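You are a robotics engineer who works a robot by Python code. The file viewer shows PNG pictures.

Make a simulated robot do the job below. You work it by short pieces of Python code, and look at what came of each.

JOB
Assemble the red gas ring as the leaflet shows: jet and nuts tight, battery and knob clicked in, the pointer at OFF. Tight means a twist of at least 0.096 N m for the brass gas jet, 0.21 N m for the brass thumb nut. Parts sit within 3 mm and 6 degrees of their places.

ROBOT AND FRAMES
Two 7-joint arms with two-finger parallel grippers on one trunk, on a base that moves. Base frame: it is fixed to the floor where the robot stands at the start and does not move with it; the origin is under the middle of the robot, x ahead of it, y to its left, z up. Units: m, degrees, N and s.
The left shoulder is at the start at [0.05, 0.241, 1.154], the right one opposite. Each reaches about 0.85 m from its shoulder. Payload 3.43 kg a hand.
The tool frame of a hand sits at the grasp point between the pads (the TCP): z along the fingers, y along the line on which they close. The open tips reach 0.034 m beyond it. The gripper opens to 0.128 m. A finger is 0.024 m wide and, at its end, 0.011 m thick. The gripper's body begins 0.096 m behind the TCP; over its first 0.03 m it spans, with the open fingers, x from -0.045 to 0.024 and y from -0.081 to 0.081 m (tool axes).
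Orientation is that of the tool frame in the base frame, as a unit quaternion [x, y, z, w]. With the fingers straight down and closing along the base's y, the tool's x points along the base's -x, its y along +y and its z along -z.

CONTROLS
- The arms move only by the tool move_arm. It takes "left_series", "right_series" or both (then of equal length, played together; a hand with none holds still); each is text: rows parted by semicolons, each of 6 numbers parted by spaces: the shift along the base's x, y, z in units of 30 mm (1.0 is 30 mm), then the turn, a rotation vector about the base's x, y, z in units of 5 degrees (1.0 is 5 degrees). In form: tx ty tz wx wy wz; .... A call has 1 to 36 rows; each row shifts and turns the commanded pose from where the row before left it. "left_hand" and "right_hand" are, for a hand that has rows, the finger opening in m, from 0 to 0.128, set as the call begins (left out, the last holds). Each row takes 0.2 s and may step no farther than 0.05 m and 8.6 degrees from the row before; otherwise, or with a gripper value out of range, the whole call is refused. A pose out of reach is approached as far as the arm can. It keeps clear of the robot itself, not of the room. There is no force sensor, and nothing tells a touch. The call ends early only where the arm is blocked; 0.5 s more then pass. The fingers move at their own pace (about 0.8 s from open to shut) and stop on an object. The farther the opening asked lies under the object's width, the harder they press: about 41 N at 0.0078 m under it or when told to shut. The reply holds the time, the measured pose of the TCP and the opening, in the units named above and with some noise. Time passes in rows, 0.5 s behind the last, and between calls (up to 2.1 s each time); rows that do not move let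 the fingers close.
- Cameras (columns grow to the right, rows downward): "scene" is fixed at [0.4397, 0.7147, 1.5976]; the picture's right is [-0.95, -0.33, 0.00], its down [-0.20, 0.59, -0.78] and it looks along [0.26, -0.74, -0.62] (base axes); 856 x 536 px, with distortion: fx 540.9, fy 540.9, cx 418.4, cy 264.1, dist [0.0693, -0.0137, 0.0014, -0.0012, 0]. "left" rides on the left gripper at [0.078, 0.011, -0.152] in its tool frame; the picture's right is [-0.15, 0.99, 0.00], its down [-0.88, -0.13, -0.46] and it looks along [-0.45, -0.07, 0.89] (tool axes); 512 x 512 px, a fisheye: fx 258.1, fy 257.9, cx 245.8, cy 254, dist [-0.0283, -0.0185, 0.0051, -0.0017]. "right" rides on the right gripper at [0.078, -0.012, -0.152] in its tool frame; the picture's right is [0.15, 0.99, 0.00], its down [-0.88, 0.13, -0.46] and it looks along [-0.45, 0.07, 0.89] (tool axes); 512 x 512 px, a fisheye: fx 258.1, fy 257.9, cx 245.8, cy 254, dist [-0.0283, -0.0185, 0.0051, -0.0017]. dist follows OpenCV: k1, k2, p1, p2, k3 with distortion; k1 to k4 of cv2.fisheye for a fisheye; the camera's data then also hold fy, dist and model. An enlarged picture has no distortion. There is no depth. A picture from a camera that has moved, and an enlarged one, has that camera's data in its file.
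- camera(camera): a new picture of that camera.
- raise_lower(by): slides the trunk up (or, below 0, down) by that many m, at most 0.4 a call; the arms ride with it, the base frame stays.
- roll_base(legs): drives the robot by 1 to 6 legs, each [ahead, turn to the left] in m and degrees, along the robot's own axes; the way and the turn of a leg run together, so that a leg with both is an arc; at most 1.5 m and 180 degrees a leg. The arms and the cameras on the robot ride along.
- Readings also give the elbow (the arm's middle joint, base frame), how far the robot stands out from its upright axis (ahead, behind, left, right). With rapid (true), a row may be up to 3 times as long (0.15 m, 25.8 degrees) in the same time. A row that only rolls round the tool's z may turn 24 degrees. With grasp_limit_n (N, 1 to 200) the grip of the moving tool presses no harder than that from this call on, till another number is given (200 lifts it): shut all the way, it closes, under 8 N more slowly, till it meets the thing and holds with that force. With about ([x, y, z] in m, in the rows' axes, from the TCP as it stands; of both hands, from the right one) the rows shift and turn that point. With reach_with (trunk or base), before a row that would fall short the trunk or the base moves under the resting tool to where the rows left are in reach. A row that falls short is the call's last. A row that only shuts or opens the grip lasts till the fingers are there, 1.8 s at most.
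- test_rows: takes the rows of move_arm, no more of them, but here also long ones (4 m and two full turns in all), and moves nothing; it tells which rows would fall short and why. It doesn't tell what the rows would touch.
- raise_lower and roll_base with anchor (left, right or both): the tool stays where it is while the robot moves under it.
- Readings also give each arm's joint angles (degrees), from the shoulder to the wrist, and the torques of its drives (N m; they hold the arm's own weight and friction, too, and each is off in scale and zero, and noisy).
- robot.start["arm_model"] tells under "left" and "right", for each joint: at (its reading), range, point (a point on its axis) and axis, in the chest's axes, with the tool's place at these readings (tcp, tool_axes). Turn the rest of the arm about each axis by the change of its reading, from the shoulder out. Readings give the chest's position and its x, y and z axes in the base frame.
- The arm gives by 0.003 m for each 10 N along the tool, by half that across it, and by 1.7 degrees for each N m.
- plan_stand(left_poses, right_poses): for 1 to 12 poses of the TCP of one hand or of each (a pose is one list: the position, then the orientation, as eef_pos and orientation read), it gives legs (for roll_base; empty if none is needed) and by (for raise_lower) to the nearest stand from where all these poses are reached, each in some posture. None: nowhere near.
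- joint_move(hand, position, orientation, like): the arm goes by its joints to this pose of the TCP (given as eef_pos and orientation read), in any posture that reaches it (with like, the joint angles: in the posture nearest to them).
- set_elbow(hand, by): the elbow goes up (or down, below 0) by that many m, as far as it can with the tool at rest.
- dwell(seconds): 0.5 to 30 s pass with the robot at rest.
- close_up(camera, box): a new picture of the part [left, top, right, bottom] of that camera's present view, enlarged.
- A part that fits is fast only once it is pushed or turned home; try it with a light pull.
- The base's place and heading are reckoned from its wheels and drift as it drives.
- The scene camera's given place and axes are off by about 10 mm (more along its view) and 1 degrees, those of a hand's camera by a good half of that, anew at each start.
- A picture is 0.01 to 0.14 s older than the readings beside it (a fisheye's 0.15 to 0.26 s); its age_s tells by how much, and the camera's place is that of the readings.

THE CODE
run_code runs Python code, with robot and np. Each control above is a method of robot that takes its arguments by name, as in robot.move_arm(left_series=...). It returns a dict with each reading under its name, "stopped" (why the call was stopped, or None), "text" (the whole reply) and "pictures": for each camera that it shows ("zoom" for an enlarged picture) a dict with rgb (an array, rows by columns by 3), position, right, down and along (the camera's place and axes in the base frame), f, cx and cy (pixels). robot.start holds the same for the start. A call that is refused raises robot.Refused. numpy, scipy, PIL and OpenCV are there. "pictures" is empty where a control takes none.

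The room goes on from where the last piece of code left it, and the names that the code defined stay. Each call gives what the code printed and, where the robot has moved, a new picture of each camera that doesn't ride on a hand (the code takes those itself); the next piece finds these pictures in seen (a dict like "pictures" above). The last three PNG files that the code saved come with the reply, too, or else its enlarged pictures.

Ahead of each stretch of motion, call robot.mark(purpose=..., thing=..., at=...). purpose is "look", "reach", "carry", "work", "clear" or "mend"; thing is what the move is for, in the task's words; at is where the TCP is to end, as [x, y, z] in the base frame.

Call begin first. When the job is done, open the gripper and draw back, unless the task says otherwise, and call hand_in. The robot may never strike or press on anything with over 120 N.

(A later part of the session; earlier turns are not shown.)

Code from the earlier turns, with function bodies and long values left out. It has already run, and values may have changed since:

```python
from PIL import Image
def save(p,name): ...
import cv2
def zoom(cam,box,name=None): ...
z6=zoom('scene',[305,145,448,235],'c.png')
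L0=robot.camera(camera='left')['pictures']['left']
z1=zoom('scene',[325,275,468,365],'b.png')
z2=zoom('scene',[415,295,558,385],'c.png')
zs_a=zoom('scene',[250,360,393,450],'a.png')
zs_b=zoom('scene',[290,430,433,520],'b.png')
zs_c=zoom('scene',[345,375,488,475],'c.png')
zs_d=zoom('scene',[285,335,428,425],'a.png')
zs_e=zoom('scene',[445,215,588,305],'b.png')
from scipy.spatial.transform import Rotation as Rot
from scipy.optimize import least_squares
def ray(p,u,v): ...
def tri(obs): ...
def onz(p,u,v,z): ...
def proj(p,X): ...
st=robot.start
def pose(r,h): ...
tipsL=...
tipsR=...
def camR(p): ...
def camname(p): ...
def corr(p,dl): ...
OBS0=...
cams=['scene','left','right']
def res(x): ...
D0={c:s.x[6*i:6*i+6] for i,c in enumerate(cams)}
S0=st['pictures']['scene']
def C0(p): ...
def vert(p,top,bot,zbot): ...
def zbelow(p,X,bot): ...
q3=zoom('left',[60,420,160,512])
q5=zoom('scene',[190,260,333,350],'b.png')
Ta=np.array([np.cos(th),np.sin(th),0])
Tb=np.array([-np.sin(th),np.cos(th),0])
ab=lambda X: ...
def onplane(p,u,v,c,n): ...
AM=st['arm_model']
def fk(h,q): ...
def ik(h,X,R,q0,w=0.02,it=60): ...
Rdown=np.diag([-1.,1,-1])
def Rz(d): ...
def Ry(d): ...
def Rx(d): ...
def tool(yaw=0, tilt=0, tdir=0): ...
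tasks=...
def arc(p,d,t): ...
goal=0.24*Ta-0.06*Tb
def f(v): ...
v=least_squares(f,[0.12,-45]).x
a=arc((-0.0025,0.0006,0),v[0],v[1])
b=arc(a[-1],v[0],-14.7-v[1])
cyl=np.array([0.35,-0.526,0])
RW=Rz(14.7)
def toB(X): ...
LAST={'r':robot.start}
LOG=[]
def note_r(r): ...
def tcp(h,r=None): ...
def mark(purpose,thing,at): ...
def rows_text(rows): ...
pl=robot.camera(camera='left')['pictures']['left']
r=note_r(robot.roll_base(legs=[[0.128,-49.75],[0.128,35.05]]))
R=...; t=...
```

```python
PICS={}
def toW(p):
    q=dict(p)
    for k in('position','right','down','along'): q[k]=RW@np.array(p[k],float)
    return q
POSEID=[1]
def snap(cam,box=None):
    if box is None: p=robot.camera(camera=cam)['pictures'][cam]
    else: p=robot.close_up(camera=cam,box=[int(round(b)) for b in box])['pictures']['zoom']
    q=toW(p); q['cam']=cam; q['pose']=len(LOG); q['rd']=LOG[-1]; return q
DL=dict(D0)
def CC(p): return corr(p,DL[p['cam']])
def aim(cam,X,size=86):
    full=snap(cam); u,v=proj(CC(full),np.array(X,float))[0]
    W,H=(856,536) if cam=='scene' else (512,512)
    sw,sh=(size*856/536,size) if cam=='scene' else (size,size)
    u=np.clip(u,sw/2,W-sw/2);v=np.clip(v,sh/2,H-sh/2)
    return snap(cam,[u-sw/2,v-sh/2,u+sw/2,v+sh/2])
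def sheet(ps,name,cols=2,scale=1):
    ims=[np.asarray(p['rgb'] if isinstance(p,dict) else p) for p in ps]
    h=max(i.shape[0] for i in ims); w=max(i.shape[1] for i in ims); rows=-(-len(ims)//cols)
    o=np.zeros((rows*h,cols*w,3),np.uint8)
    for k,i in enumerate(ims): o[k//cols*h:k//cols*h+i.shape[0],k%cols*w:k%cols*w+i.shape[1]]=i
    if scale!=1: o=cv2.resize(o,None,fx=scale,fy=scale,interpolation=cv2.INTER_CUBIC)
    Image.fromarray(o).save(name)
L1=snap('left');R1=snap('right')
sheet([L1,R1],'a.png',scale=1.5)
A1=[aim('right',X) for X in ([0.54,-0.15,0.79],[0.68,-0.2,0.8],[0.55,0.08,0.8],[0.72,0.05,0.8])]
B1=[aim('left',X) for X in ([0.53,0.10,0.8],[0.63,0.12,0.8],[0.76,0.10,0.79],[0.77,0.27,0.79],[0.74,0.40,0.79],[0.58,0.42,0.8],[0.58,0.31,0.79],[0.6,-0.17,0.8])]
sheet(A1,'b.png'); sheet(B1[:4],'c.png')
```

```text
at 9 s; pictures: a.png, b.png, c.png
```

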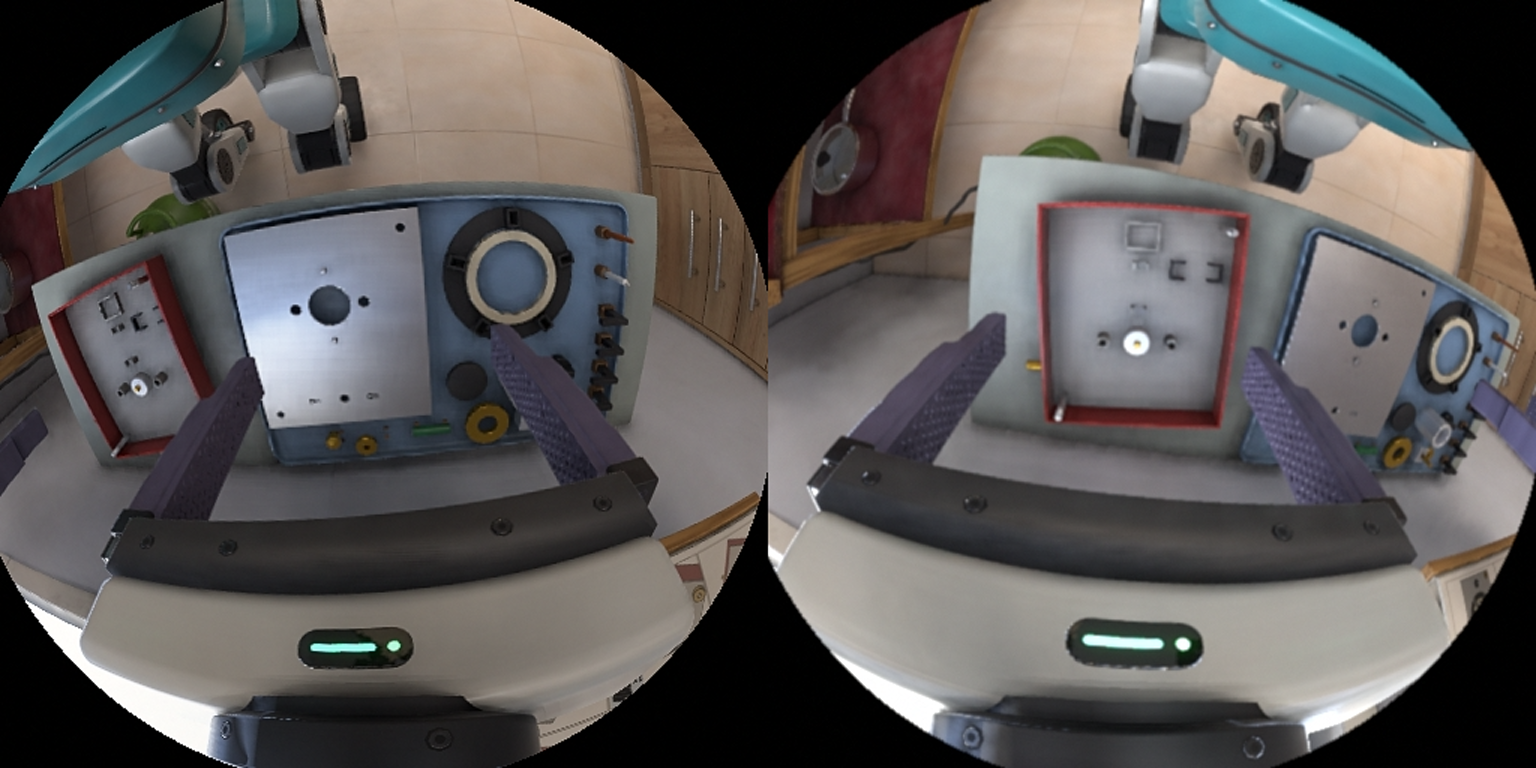

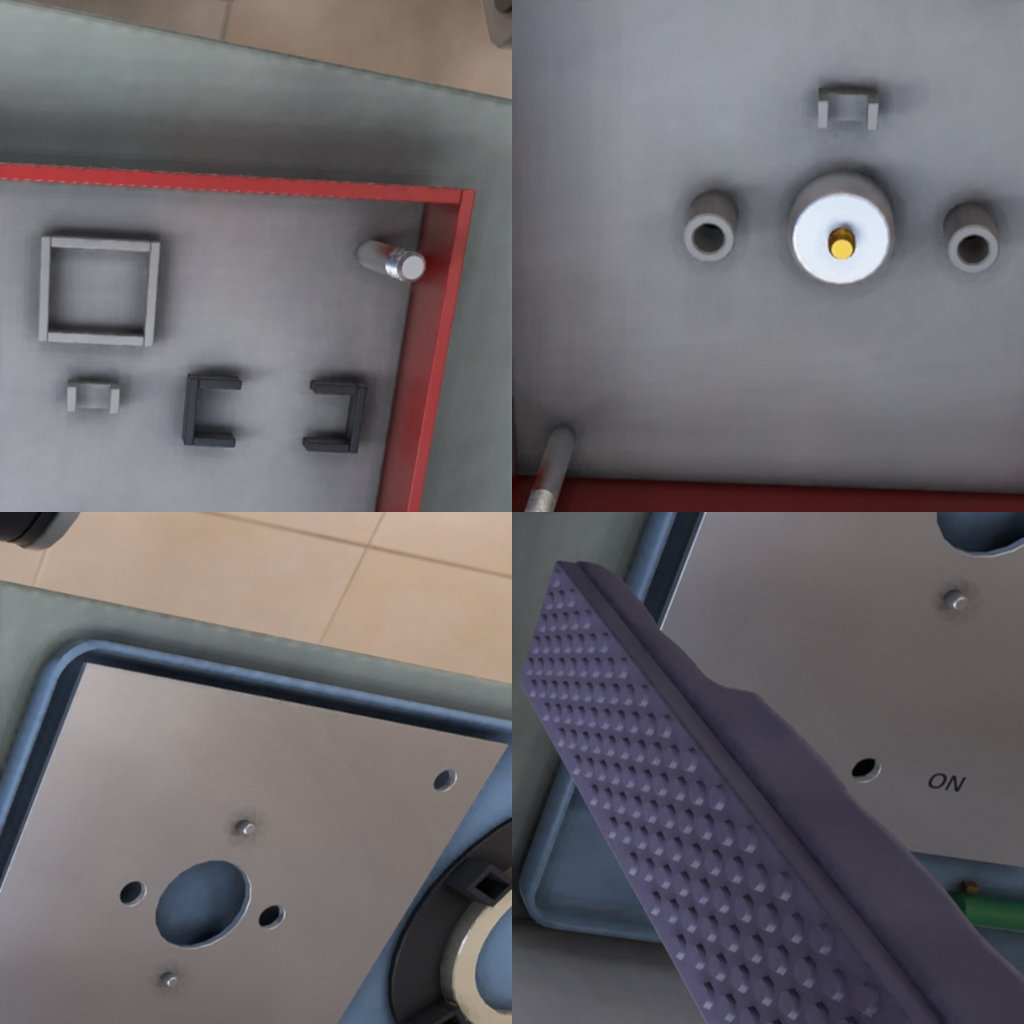

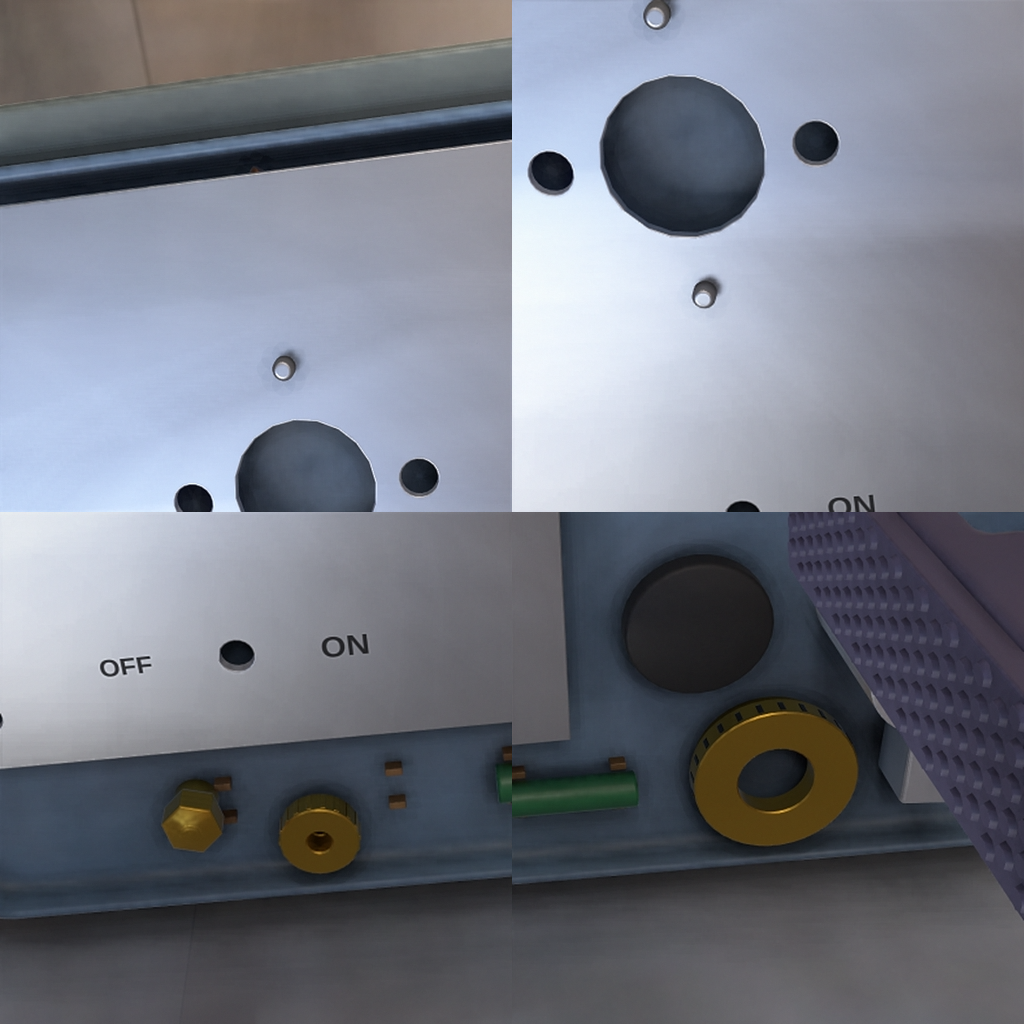

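```python
sheet(B1[4:],'a.png')
A2=[aim('right',X) for X in ([0.54,-0.26,0.80],[0.75,-0.24,0.82],[0.74,-0.11,0.82],[0.74,0.36,0.8])]
sheet(A2,'b.png')
A3=[aim('right',[0.80,-0.45,1.07],130),aim('left',[0.80,-0.2,1.07],130),aim('right',[0.70,0.08,1.09],100),aim('left',[0.70,0.45,1.09],100)]
sheet(A3,'c.png')
```

```text
at 9 s; pictures: a.png, b.png, c.png
```

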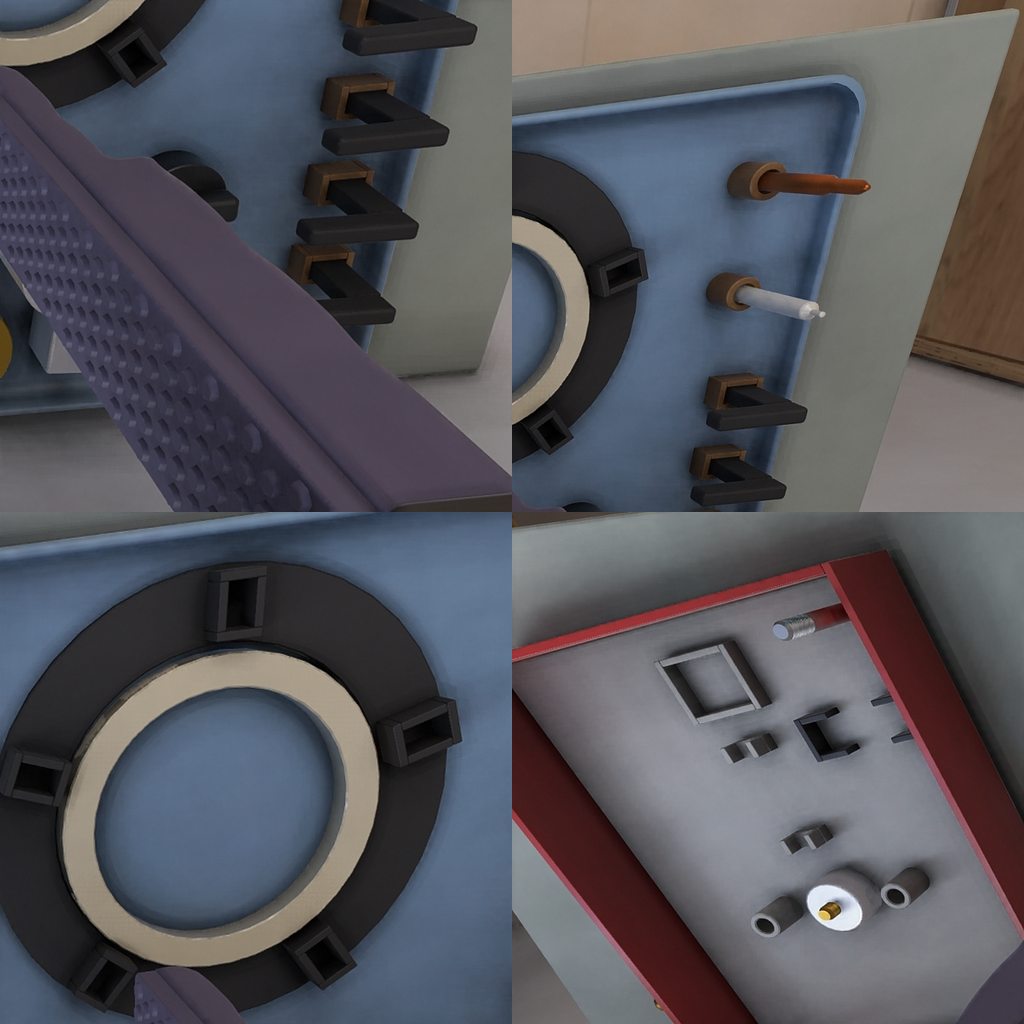

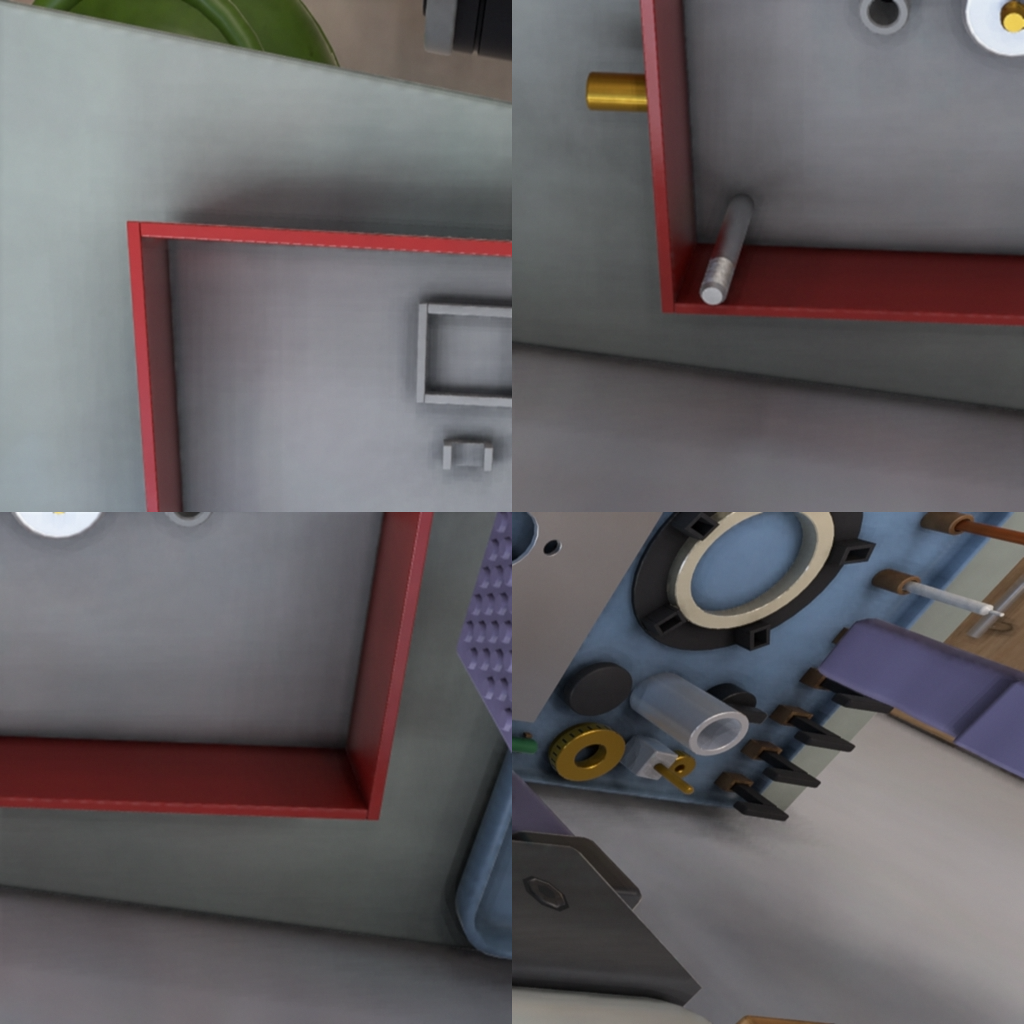

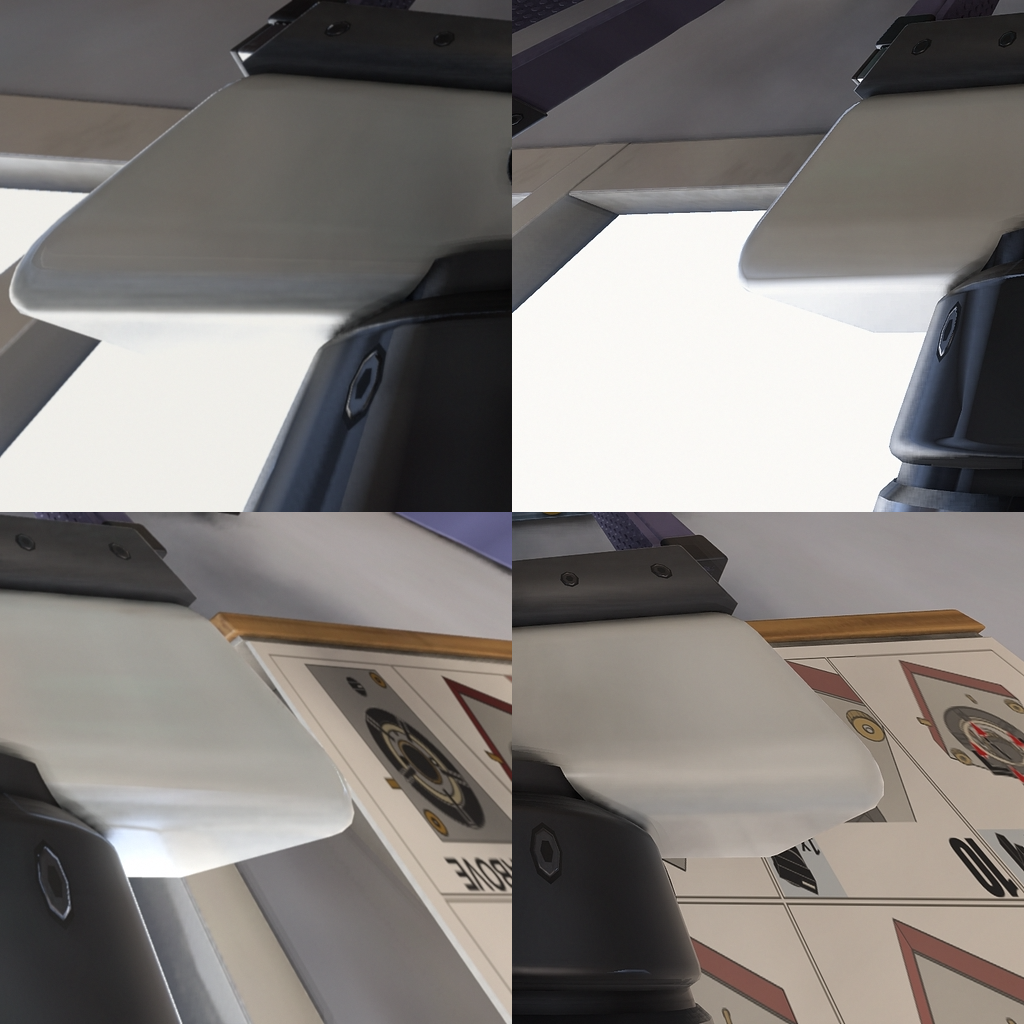

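```python
from scipy.sparse import lil_matrix
def W0(p):
    k=id(p)
    if k not in PICS:
        q=toW(p); q['cam']=camname(p); q['pose']=0; PICS[k]=q
    return PICS[k]
OBS={n:[(W0(p),u,v) for p,u,v in o] for n,o in OBS0.items()}
def add(p,**kw):
    for n,(u,v) in kw.items(): OBS.setdefault(n,[]).append((p,u,v))
add(A1[0],stud1=(412,266),bc1=(475,190))
add(A1[1],stub=(329,248),sock2=(197,237),sock1=(461,248))
add(A1[2],pc1=(86,150),ph3=(445,268),pc2=(508,231),pin1=(250,317),pin2=(172,469),ph1=(132,381),ph2=(272,404))
add(A1[3],pin2=(449,90),phv=(355,259))
add(B1[0],pin1=(282,370),ph2=(419,477))
add(B1[1],pin1=(143,16),pin2=(191,298),ph1=(39,173),ph2=(304,143))
add(B1[2],phv=(236,143),nut1=(320,329),jet=(192,311))
add(B1[3],plc3=(57,228),burner=(263,268))
add(B1[4],sk3=(134,60))
add(B1[5],thermo=(358,186),ign=(311,315),sk2=(112,271),sk3=(37,433))
add(B1[6],sk1=(238,90),sk2=(426,222),sk3=(324,449),sk5=(34,262))
add(B1[7],stud1=(270,119),stub=(313,401),sock1=(386,383),sock2=(255,411),bc1=(315,51))
add(A2[0],bc2=(128,221)); add(A2[1],bc4=(151,311),stud2=(200,294)); add(A2[2],bc3=(379,307))
add(A2[3],ign=(491,103),vstem=(178,277),tube=(207,221))
add(W0(zs_e),stud2=(271,23),sock2=(397,197),bc3=(41,290),bc4=(246,29))
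add(W0(z1),nut1=(373,214),jet=(471,153),plc3=(325,402))
add(W0(zs_d),burner=(350,155),vstem=(235,180),tube=(421,225))
def mount(h):
    s=1 if h=='left' else -1
    R=Rz(8.4*s)@np.array([[0,1,0],[-0.891,0,-0.454],[-0.454,0,0.891]]).T
    U,_,Vt=np.linalg.svd(R); return np.array([0.078,0.0115*s,-0.152]),U@Vt
def tool_of(p):
    m,Rm=mount(p['cam']); R=camR(p)@Rm.T; return np.array(p['position'])-R@m,R
TIPS=[(W0(p),uv,np.array(x)) for p,uv,x in tipsL+tipsR]
SAMEZ=[['pc1','pc2','ph1','ph2','ph3','phv','plc3'],['bc1','bc2','bc3','bc4'],['sock1','sock2'],['stud1','stud2'],['sk1','sk2','sk3','sk5'],['pin1','pin2']]
PD={}; EP=np.zeros(3); PT={}
def world(p,dl,pd,ep):
    q=corr(p,dl)
    if pd is not None:
        Rr=Rot.from_rotvec(pd[:3]).as_matrix(); q['position']=q['position']+pd[3:]
        for k in('right','down','along'): q[k]=Rr@q[k]
    if p['pose']==0 and p['cam']!='scene':
        Rr=Rz(np.degrees(ep[2])); q['position']=Rr@q['position']+[ep[0],ep[1],0]
        for k in('right','down','along'): q[k]=Rr@q[k]
    return q
def CC(p): return world(p,DL[p['cam']],PD.get((p['cam'],p['pose'])),EP)
SIGP=0.0008; SIGR=np.radians(0.06)
def BA(verbose=True):
    global EP
    names=[n for n in OBS if len(OBS[n])>=2]
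    pics={}
    for i,n in enumerate(names):
        for p,u,v in OBS[n]: pics.setdefault(id(p),(p,[],[])); pics[id(p)][1].append(i); pics[id(p)][2].append((u,v))
    keys=sorted({(p['cam'],p['pose']) for p,_,_ in pics.values() if p['cam']!='scene'})
    o1=18+3+2; o2=o1+6*len(keys)
    def res(x):
        D={c:x[6*i:6*i+6] for i,c in enumerate(cams)}; ep=x[18:21]; P=x[o2:].reshape(-1,3); out=[]
        pd={k:x[o1+6*i:o1+6*i+6] for i,k in enumerate(keys)}
        for p,ii,uv in pics.values():
            q=world(p,D[p['cam']],pd.get((p['cam'],p['pose'])),ep); out.append(((proj(q,P[ii])-uv)/p.get('sig',1.0)).ravel())
        for p,uv,xt in TIPS:
            t,R=tool_of(p); xt=xt+[np.sign(xt[0])*x[21],np.sign(xt[1])*x[22],0]
            out.append((proj(corr(p,D[p['cam']]),t+R@xt)[0]-uv)/2.5)
        for g in SAMEZ:
            z=np.array([P[names.index(n),2] for n in g if n in names]); out.append((z-z.mean())/0.0003)
        out.append(D['scene']/np.array([.03]*3+[.03]*3))
        for c in cams[1:]: out.append(D[c]/np.array([.01]*3+[.005,.005,.008]))
        out.append(ep/[.02,.02,.03]); out.append(x[21:23]/[.001,.0005])
        for k in keys: out.append(pd[k]/np.array([SIGR]*3+[SIGP]*3))
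        return np.concatenate(out)
    for n in names:
        if n not in PT: PT[n]=tri([(CC(p),u,v) for p,u,v in OBS[n]])[0]
    x0=np.concatenate([DL[c] for c in cams]+[EP,[0,0]]+[PD.get(k,np.zeros(6)) for k in keys]+[PT[n] for n in names])
    s=least_squares(res,x0,x_scale=0.001,loss='soft_l1',f_scale=2.0,max_nfev=25); x=s.x
    for i,c in enumerate(cams): DL[c]=x[6*i:6*i+6]
    EP=x[18:21]
    for i,k in enumerate(keys): PD[k]=x[o1+6*i:o1+6*i+6]
    for i,n in enumerate(names): PT[n]=x[o2+3*i:o2+3*i+3]
    cov=np.sqrt(np.diag(np.linalg.inv(s.jac.T@s.jac)))
    print('cost',s.cost,'n',len(s.fun),'EP',EP,'tip',x[21:23])
    for i,c in enumerate(cams): print(c,np.degrees(DL[c][:3]),DL[c][3:]*1000,'+-',np.degrees(cov[6*i:6*i+3]),cov[6*i+3:6*i+6]*1000)
    if verbose:
        for k in keys: print(k,np.degrees(PD[k][:3]),PD[k][3:]*1000)
        for i,n in enumerate(names): print(n,PT[n],np.round(cov[o2+3*i:o2+3*i+3]*1000,1),[round(float(np.linalg.norm(proj(CC(p),PT[n])[0]-[u,v])),1) for p,u,v in OBS[n]])
BA()
```

```text
cost 84.61369926165321 n 296 EP [-0.001  -0.0003 -0.0036] tip [-0.0008  0.0001]
scene [ 0.668  -0.8115  0.2407] [ 2.9973 -2.4234  4.6806] +- [0.1048 0.1297 0.1111] [2.5891 2.4197 3.3553]
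left [-0.7768 -0.6162 -0.3122] [-0.2702 -6.0235 -2.2261] +- [0.1365 0.134  0.1133] [0.5564 0.5395 1.6335]
right [0.1422 0.1877 0.4089] [4.0152 2.6261 5.1855] +- [0.1545 0.1257 0.1182] [0.5115 0.6312 1.5835]
('left', 0) [ 0.0272  0.0398 -0.0287] [-0.5427 -0.3251  0.0244]
('left', 2) [-0.0531 -0.0251  0.0471] [-0.1415  0.2373 -0.2956]
('right', 0) [ 0.0465 -0.0449  0.007 ] [0.5407 0.3246 0.82  ]
('right', 2) [-0.0156  0.0439 -0.0535] [ 0.1429 -0.2324 -0.4834]
pc1 [ 0.5025 -0.0031  0.8   ] [1.  0.8 1.8] [0.5, 0.7, 0.6, 1.0]
ph1 [0.6004 0.0632 0.8001] [1.1 0.8 1.8] [0.5, 0.3, 0.1, 0.5]
ph2 [0.6007 0.1395 0.8003] [1.1 0.9 1.8] [0.3, 0.4, 0.8, 1.2, 0.6, 0.6, 0.7]
ph3 [0.5239 0.187  0.8001] [1.1 1.  1.8] [1.1, 0.1, 1.0, 1.0, 0.2]
pc2 [0.5039 0.207  0.7999] [1.1 1.  1.8] [1.0, 1.8, 1.9, 0.4, 1.2]
phv [0.7189 0.1007 0.8004] [1.3 0.9 1.8] [0.2, 0.8, 1.1, 2.4, 1.0]
pin1 [0.5597 0.1015 0.8059] [1.  0.8 1.8] [0.6, 1.9, 0.7, 0.2, 0.5]
pin2 [0.641 0.101 0.806] [1.1 0.8 1.8] [0.6, 1.5, 0.4, 0.9, 0.8]
stub [ 0.6674 -0.1839  0.8136] [1.2 0.9 1.9] [0.7, 0.8, 0.2, 0.6]
stud1 [ 0.5252 -0.1141  0.8453] [1.  0.7 1.8] [1.1, 0.4, 0.7, 0.6, 0.5]
sock1 [ 0.6633 -0.1459  0.8094] [1.2 0.8 1.9] [1.2, 0.2, 1.0, 1.5]
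bc1 [ 0.5034 -0.0971  0.8265] [1.  0.8 1.8] [1.1, 3.7, 0.5, 0.8]
bc2 [ 0.5269 -0.3044  0.8263] [1.2 1.1 1.8] [1.3, 0.6, 0.3]
thermo [0.5345 0.4383 0.8563] [1.4 1.5 1.8] [0.3, 1.1, 1.0]
ign [0.5853 0.4379 0.8501] [1.4 1.5 1.9] [0.5, 1.1, 1.1, 0.9]
sk1 [0.5199 0.312  0.7964] [1.3 1.2 1.9] [1.2, 1.4, 2.2]
sk2 [0.5686 0.3785 0.7965] [1.4 1.4 1.9] [0.4, 0.5, 2.2, 0.8]
sk3 [0.6476 0.3524 0.7961] [1.4 1.4 1.9] [1.2, 3.2, 1.4, 1.0, 1.4]
sk4 [0.6488 0.2682 0.7938] [1.5 1.4 2.2] [0.5, 0.9]
sk5 [0.5676 0.2447 0.7965] [1.2 1.1 1.9] [2.1, 1.3, 2.2, 4.7]
sock2 [ 0.6717 -0.2214  0.8094] [1.2 1.  1.9] [0.3, 0.7, 1.1]
nut1 [0.8    0.1172 0.7948] [1.6 1.1 2. ] [0.2, 0.2]
jet [0.7854 0.0748 0.7993] [1.7 1.1 2.2] [3.0, 2.4]
plc3 [0.7543 0.2055 0.8   ] [1.5 1.1 1.8] [2.1, 2.3]
burner [0.7846 0.2809 0.7955] [1.6 1.3 2. ] [0.2, 0.2]
bc4 [ 0.7748 -0.2768  0.8264] [1.5 1.2 1.8] [1.0, 1.3]
stud2 [ 0.754  -0.2597  0.8453] [1.4 1.1 1.8] [0.5, 0.7]
bc3 [ 0.7515 -0.0681  0.8264] [1.3 0.9 1.8] [0.4, 0.5]
vstem [0.7784 0.3362 0.8386] [1.6 1.4 2. ] [1.4, 0.4]
tube [0.7179 0.3195 0.8403] [1.5 1.3 1.9] [0.5, 0.2]
at 9 s; pictures: none, as the robot has not moved
```

```python
from scipy.ndimage import map_coordinates, gaussian_filter
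def T2(*obs): 
    X,e=tri([(CC(p),u,v) for p,u,v in obs]); return X,e
def Z(p,u,v,z): return onz(CC(p),u,v,z)
def ZB(p,X,u,v):
    o,d=ray(CC(p),u,v); s=((X-o)[:2]@d[:2])/(d[:2]@d[:2]); return o+s*d
BY=6.5
def inB(X): return np.round((Rz(-BY)@(np.array(X)-[PT['stub'][0],PT['stub'][1],0]))*1000,1)
Se=W0(zs_e)
print('seat corners')
for o in ([(A1[0],42,236),(B1[7],143,150)],[(A1[0],160,241),(B1[7],211,131)],[(A1[0],154,346),(B1[7],244,193)],[(A1[0],39,341),(B1[7],180,212)]):
    X,e=T2(*o); print(inB(X),e)
print('floor', inB(ZB(Se,PT['stud2'],264,129)), inB(ZB(A2[1],PT['stud2'],228,205)), inB(ZB(Se,PT['sock1'],329,337)))
print('feet',ZB(Se,PT['bc3'],39,373))
def ortho(p,c,half,z,yaw=0,n=512,grid=0.005):
    s=np.linspace(half,-half,n); A,B=np.meshgrid(s,s,indexing='ij')
    X=np.stack([A.ravel(),B.ravel(),np.zeros(n*n)],1)@Rz(yaw).T+[c[0],c[1],z]
    uv=proj(CC(p),X).reshape(n,n,2).astype(np.float32)
    im=cv2.remap(np.ascontiguousarray(p['rgb']),uv[...,0],uv[...,1],cv2.INTER_CUBIC)
    if grid:
        k=int(half/grid)
        for i in range(-k,k+1):
            for j in range(-k,k+1):
                u=int(round((half-j*grid)/(2*half)*(n-1))); v=int(round((half-i*grid)/(2*half)*(n-1)))
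                cv2.circle(im,(u,v),2 if i==0 and j==0 else 1,(255,0,0) if (i==0 or j==0) else (0,255,0),-1)
    return im
def fromB(x,y,z=0): return Rz(BY)@np.array([x,y,0])/1000+[PT['stub'][0],PT['stub'][1],z]
sheet([ortho(A1[0],fromB(-110,0),0.03,0.797,BY),ortho(A1[0],fromB(-90,50),0.035,0.80,BY),ortho(A1[1],fromB(-20,0),0.04,0.803,BY),ortho(A1[1],fromB(0,38),0.015,0.8094,BY,grid=0.0025)],'a.png')
big=lambda p,b,s:cv2.resize(p['rgb'][b[1]:b[3],b[0]:b[2]],None,fx=s,fy=s,interpolation=cv2.INTER_CUBIC)
sheet([big(Se,(300,170,720,440),2.5)],'b.png',cols=1)
sheet([big(B1[7],(130,90,450,450),3)],'c.png',cols=1)
```

```text
seat corners
[-133.5  -17.9  798.3] [0.0, 0.0]
[-133.8   18.6  798.3] [0.1, 0.1]
[-104.    19.   801.4] [0.6, 0.6]
[-103.2  -17.7  800.2] [0.3, 0.3]
floor [ 77.  -85.3 790.7] [ 77.4 -85.5 791.4] [ -0.4  38.  789.7]
feet [ 0.7511 -0.0683  0.7845]
at 9 s; pictures: a.png, b.png, c.png
```

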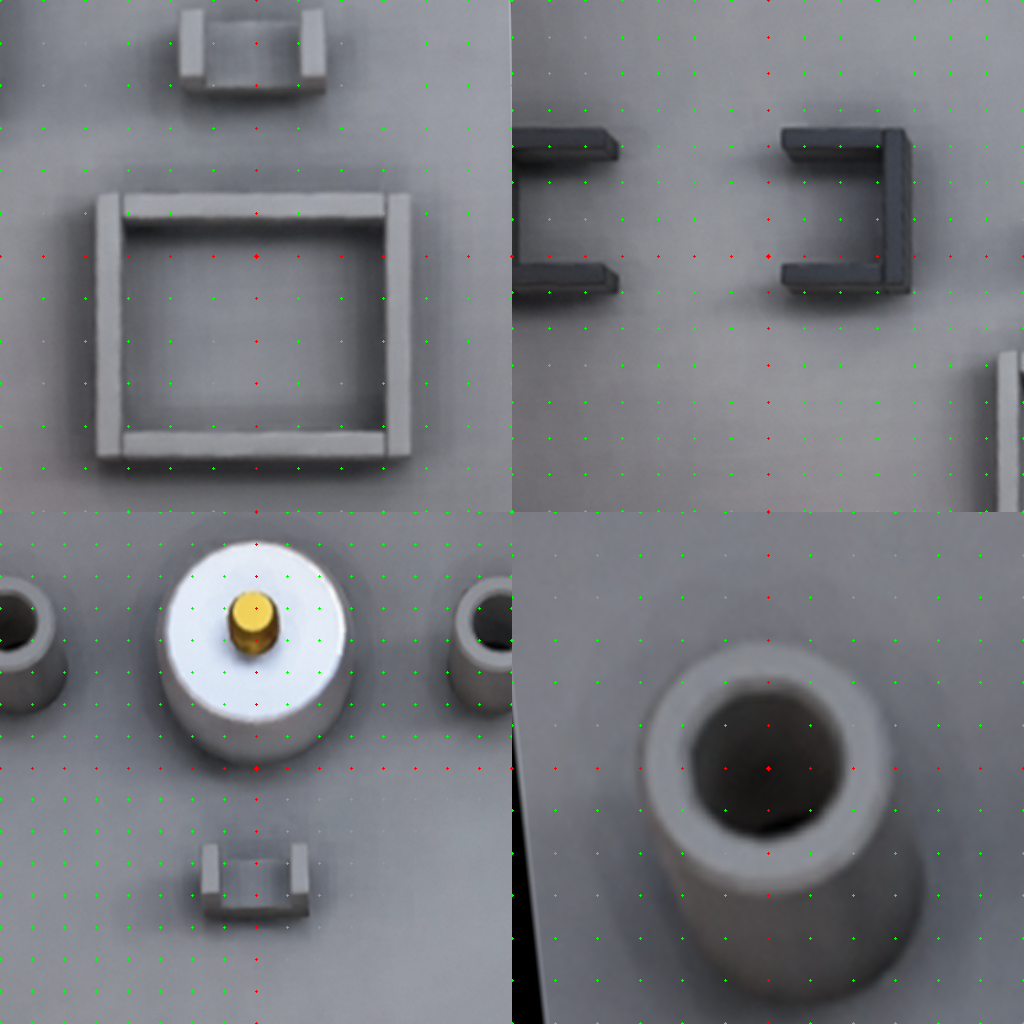

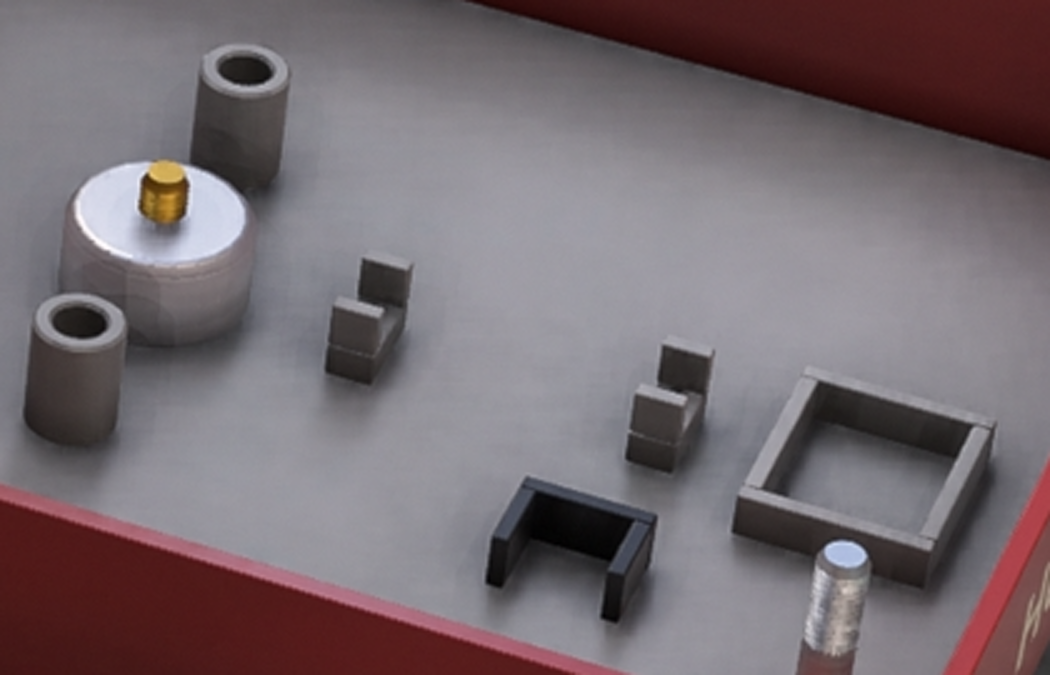

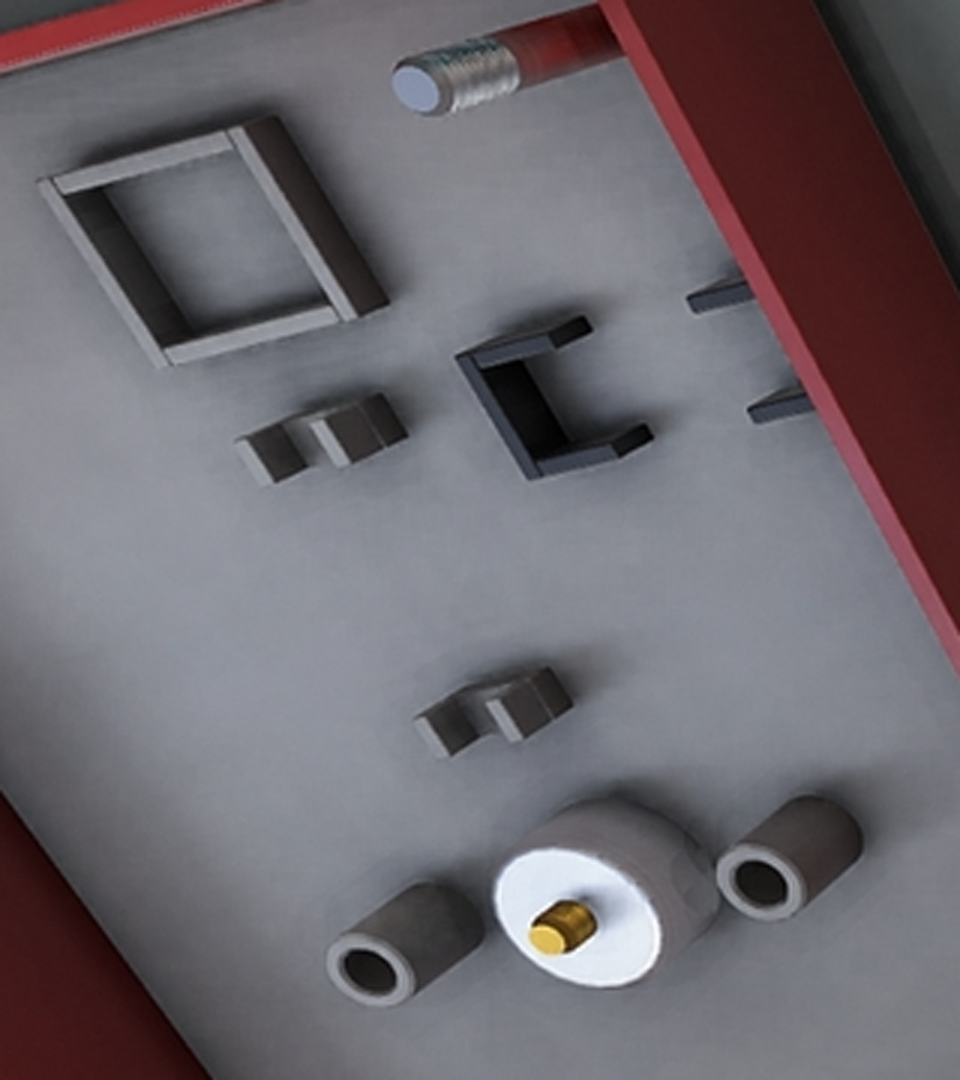

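```python
Sa,Sb,Sc,Sd,S1,S2=[W0(p) for p in (zs_a,zs_b,zs_c,zs_d,z1,z2)]
def width(p,X,uv1,uv2):
    c=CC(p); o,d1=ray(c,*uv1); _,d2=ray(c,*uv2); return round(np.linalg.norm(X-o)*np.arccos(d1@d2)*1000,1)
print('nut1 bottom',ZB(S1,PT['nut1'],373,234), 'dia',width(S1,PT['nut1'],(334,217),(412,217)),'hole',width(S1,PT['nut1'],(361,214),(385,214)))
print('tube bottom',ZB(Sd,PT['tube'],434,352),'dia',width(Sd,PT['tube'],(348,228),(494,222)),'bore',width(Sd,PT['tube'],(367,228),(474,222)))
print('burner dia',width(Sd,PT['burner'],(259,160),(441,150)),'bore',width(Sd,PT['burner'],(307,157),(392,153)))
print('thermo',ZB(Sb,PT['thermo'],659,402),ZB(Sb,PT['thermo'],657,360),ZB(Sb,PT['thermo'],652,283),width(Sb,PT['thermo'],(639,320),(670,320)),width(Sb,PT['thermo'],(640,260),(662,260)))
print('ign',ZB(Sb,PT['ign'],508,303),ZB(Sb,PT['ign'],505,265),ZB(Sb,PT['ign'],494,168),width(Sb,PT['ign'],(483,210),(514,210)))
print('valve top',ZB(Sa,PT['vstem'],453,104),'stem',width(Sa,PT['vstem'],(433,70),(459,70)))
zv=ZB(Sa,PT['vstem'],453,104)[2]
vc=[Z(Sa,*uv,zv) for uv in ((395,106),(460,148),(514,106))]; print(vc,np.linalg.norm(vc[0]-vc[1]),np.linalg.norm(vc[2]-vc[1]),ZB(Sa,vc[1],467,197))
print('cap',T2((Sd,563,188),(B1[3],187,120)),width(Sd,np.array([.717,.25,.79]),(484,195),(643,190)))
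print('batt ends',T2((S1,206,431),(B1[3],123,278)), 'jet',width(S1,PT['jet'],(446,152),(498,152)),ZB(S1,PT['jet'],473,190))
print('plate hole',width(S2,PT['ph1'],(266,278),(404,280)),'side',width(S2,PT['ph1'],(371,211),(409,211)),'pin',width(S2,PT['pin1'],(431,322),(452,322)),ZB(S2,PT['pin1'],441,329))
print('boss',ZB(Se,PT['stub'],364,256),width(Se,PT['stub'],(325,270),(402,270)),'stub',width(Se,PT['stub'],(356,248),(376,248)),'stud',width(Se,PT['stud1'],(624,405),(647,405)))
print('shelf corners',T2((W0(z6),811,283),(A3[2],235,118)),T2((W0(q5),441,459),(A3[3],441,97)))
def line3(obs):
    # horizontal line along b seen in several views: returns a,z
    A=[];b=[]
    for p,u,v in obs:
        o,d=ray(CC(p),u,v); n=np.array([-d[2],d[0]]); n/=np.linalg.norm(n); A.append(n); b.append(n@o[[0,2]])
    return np.linalg.lstsq(np.array(A),np.array(b),rcond=None)[0]
S00=W0(S0)
print('sill lower edge',line3([(A3[0],100,103),(A3[1],250,136),(S00,500,121),(W0(q3),100,161)]))
print('sill upper edge',line3([(A3[0],60,155),(A3[1],200,186),(S00,500,104),(W0(q3),100,215)]))
print('wall/table',line3([(A2[1],250,378),(A2[2],200,405),(Se,100,105),(B1[4],440,375)]))
sheet([big(S1,(150,120,520,470),2.5)],'a.png',cols=1)
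sheet([big(Sa,(80,150,660,537),1.8)],'b.png',cols=1)
```

```text
nut1 bottom [0.8004 0.1175 0.7848] dia 28.5 hole 8.8
tube bottom [0.7185 0.3201 0.7809] dia 44.1 bore 32.3
burner dia 59.4 bore 27.7
thermo [0.5347 0.4384 0.7794] [0.5346 0.4383 0.7999] [0.5346 0.4383 0.836 ] 7.7 5.5
ign [0.5854 0.4379 0.7789] [0.5852 0.4377 0.7973] [0.5852 0.4378 0.8423] 7.9
valve top [0.7788 0.3366 0.8057] stem 7.9
[array([0.7935, 0.3473, 0.8057]), array([0.7651, 0.3487, 0.8057]), array([0.7622, 0.3266, 0.8057])] 0.028423826942814534 0.022279367899913638 [0.7654 0.349  0.7824]
cap (array([0.7181, 0.2531, 0.7952]), [0.4, 0.4]) 51.9
batt ends (array([0.7877, 0.2304, 0.788 ]), [0.8, 0.8]) jet 19.3 [0.7856 0.0749 0.7818]
plate hole 47.6 side 13.1 pin 6.9 [0.5594 0.1014 0.7989]
boss [ 0.6676 -0.1838  0.8047] 30.8 stub 8.0 stud 8.2
shelf corners (array([0.7017, 0.0621, 1.0953]), [0.3, 0.3]) (array([0.7052, 0.492 , 1.0825]), [0.6, 0.6])
sill lower edge [0.8023 1.0578]
sill upper edge [0.8059 1.0974]
wall/table [0.7983 0.8247]
at 9 s; pictures: a.png, b.png
```

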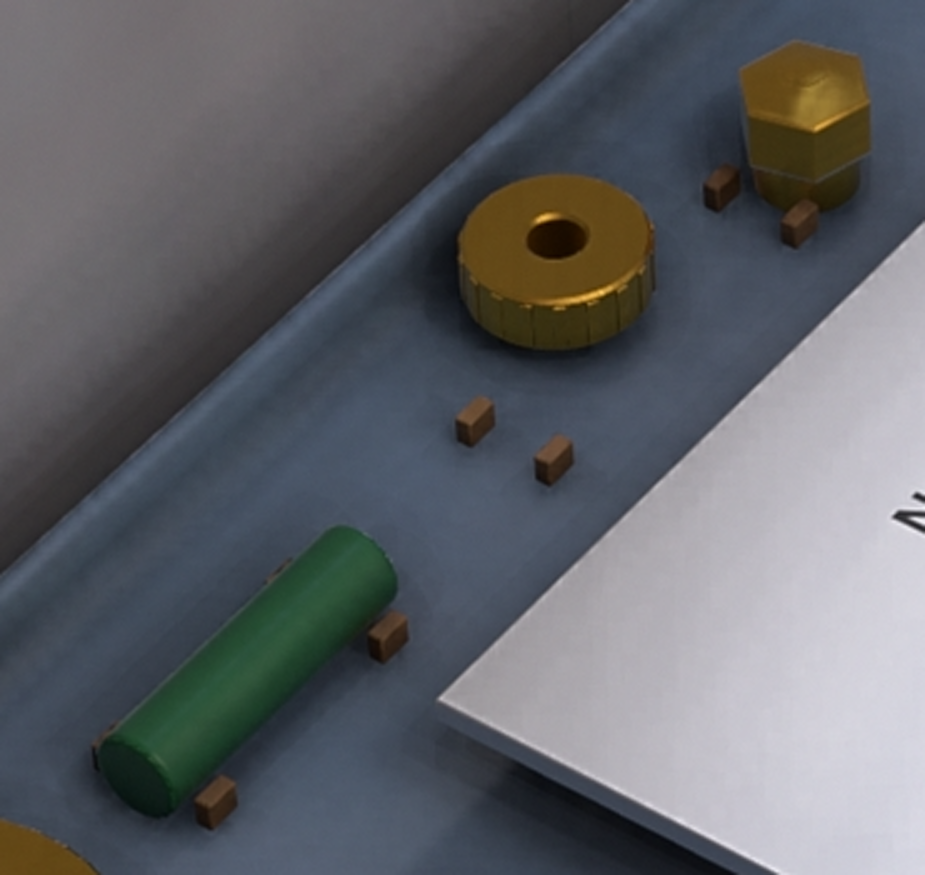

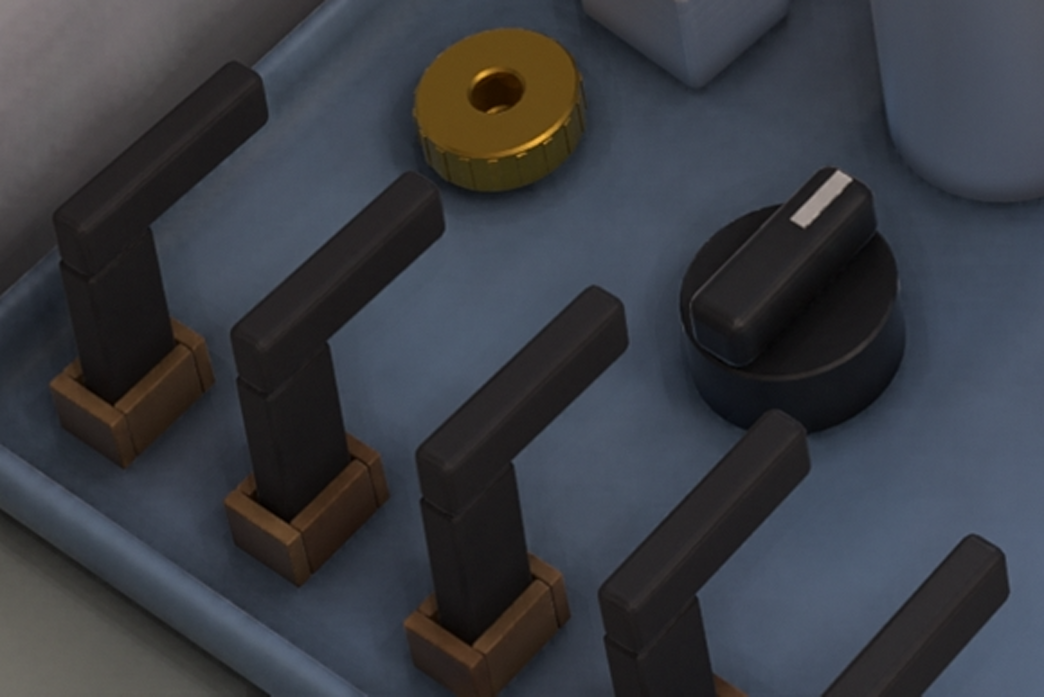

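```python
def intool(p,u,v,axis,val):
    t,R=tool_of(p); o,d=ray(corr(p,DL[p['cam']]),u,v); o=R.T@(o-t); d=R.T@d
    return o+d*(val-o[axis])/d[axis]
fp=snap('left',[310,195,450,335])
im=cv2.resize(fp['rgb'],None,fx=2,fy=2,interpolation=cv2.INTER_CUBIC); Image.fromarray(im).save('a.png')
# rectify onto the finger's near face
def toolplane(p,axis,val,r1,r2,res=0.0002):
    t,R=tool_of(p); ax=[i for i in range(3) if i!=axis]
    g1=np.arange(r1[0],r1[1],res); g2=np.arange(r2[0],r2[1],res); G2,G1=np.meshgrid(g2,g1,indexing='ij')
    X=np.zeros((G1.size,3)); X[:,axis]=val; X[:,ax[0]]=G1.ravel(); X[:,ax[1]]=G2.ravel()
    uv=proj(corr(p,DL[p['cam']]),X@R.T+t).reshape(*G1.shape,2).astype(np.float32)
    im=cv2.remap(np.ascontiguousarray(p['rgb']),uv[...,0],uv[...,1],cv2.INTER_CUBIC)
    for x in np.arange(np.ceil(r1[0]/0.005)*0.005,r1[1],0.005):
        for y in np.arange(np.ceil(r2[0]/0.005)*0.005,r2[1],0.005):
            cv2.circle(im,(int(round((x-r1[0])/res)),int(round((y-r2[0])/res))),1,(255,0,0) if abs(x)<1e-6 or abs(y)<1e-6 else (0,255,0),-1)
    return im
Image.fromarray(toolplane(fp,0,0.0115,(0.055,0.10),(-0.075,0.04),0.000125)).save('b.png')
for uv in ((189,374),(184,445),(367,383),(358,451),(241,377),(311,381)):
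    print(inB(Z(A1[0],*uv,0.8005)))
print(T2((A1[0],189,374),(B1[7],130+457/3,90+356/3)),T2((A1[0],184,445),(B1[7],130+531/3,90+478/3)),T2((A1[0],184,445),(Se,300+527/2.5,170+477/2.5)))
print('wall inner top',inB(Z(A1[0],446,300,0.8264)),inB(Z(A1[0],459,300,0.8264)))
print('wall/table',[Z(p,u,v,0.778) for p,u,v in [(A2[1],250,378),(A2[2],200,405),(Se,100,105),(B1[4],440,375)]])
print('tray rim',[Z(p,u,v,0.79) for p,u,v in [(B1[2],200,392),(B1[3],200,358)]])
```

```text
[-95.1  31.  800.5]
[-72.5  31.3 800.5]
[-95.1  88.9 800.5]
[-73.2  89.3 800.5]
[-95.   47.8 800.5]
[-94.8  70.6 800.5]
(array([ 0.5703, -0.1637,  0.7994]), [0.8, 0.8]) (array([ 0.592 , -0.1608,  0.7998]), [0.0, 0.0]) (array([ 0.5917, -0.1608,  0.7992]), [0.4, 0.4])
wall inner top [-123.6  102.1  826.4] [-123.8  105.9  826.4]
wall/table [array([ 0.8319, -0.2483,  0.778 ]), array([ 0.8342, -0.1034,  0.778 ]), array([ 0.8321, -0.2531,  0.778 ]), array([0.8366, 0.5249, 0.778 ])]
tray rim [array([0.8272, 0.0698, 0.79  ]), array([0.8287, 0.2591, 0.79  ])]
at 9 s; pictures: a.png, b.png
```

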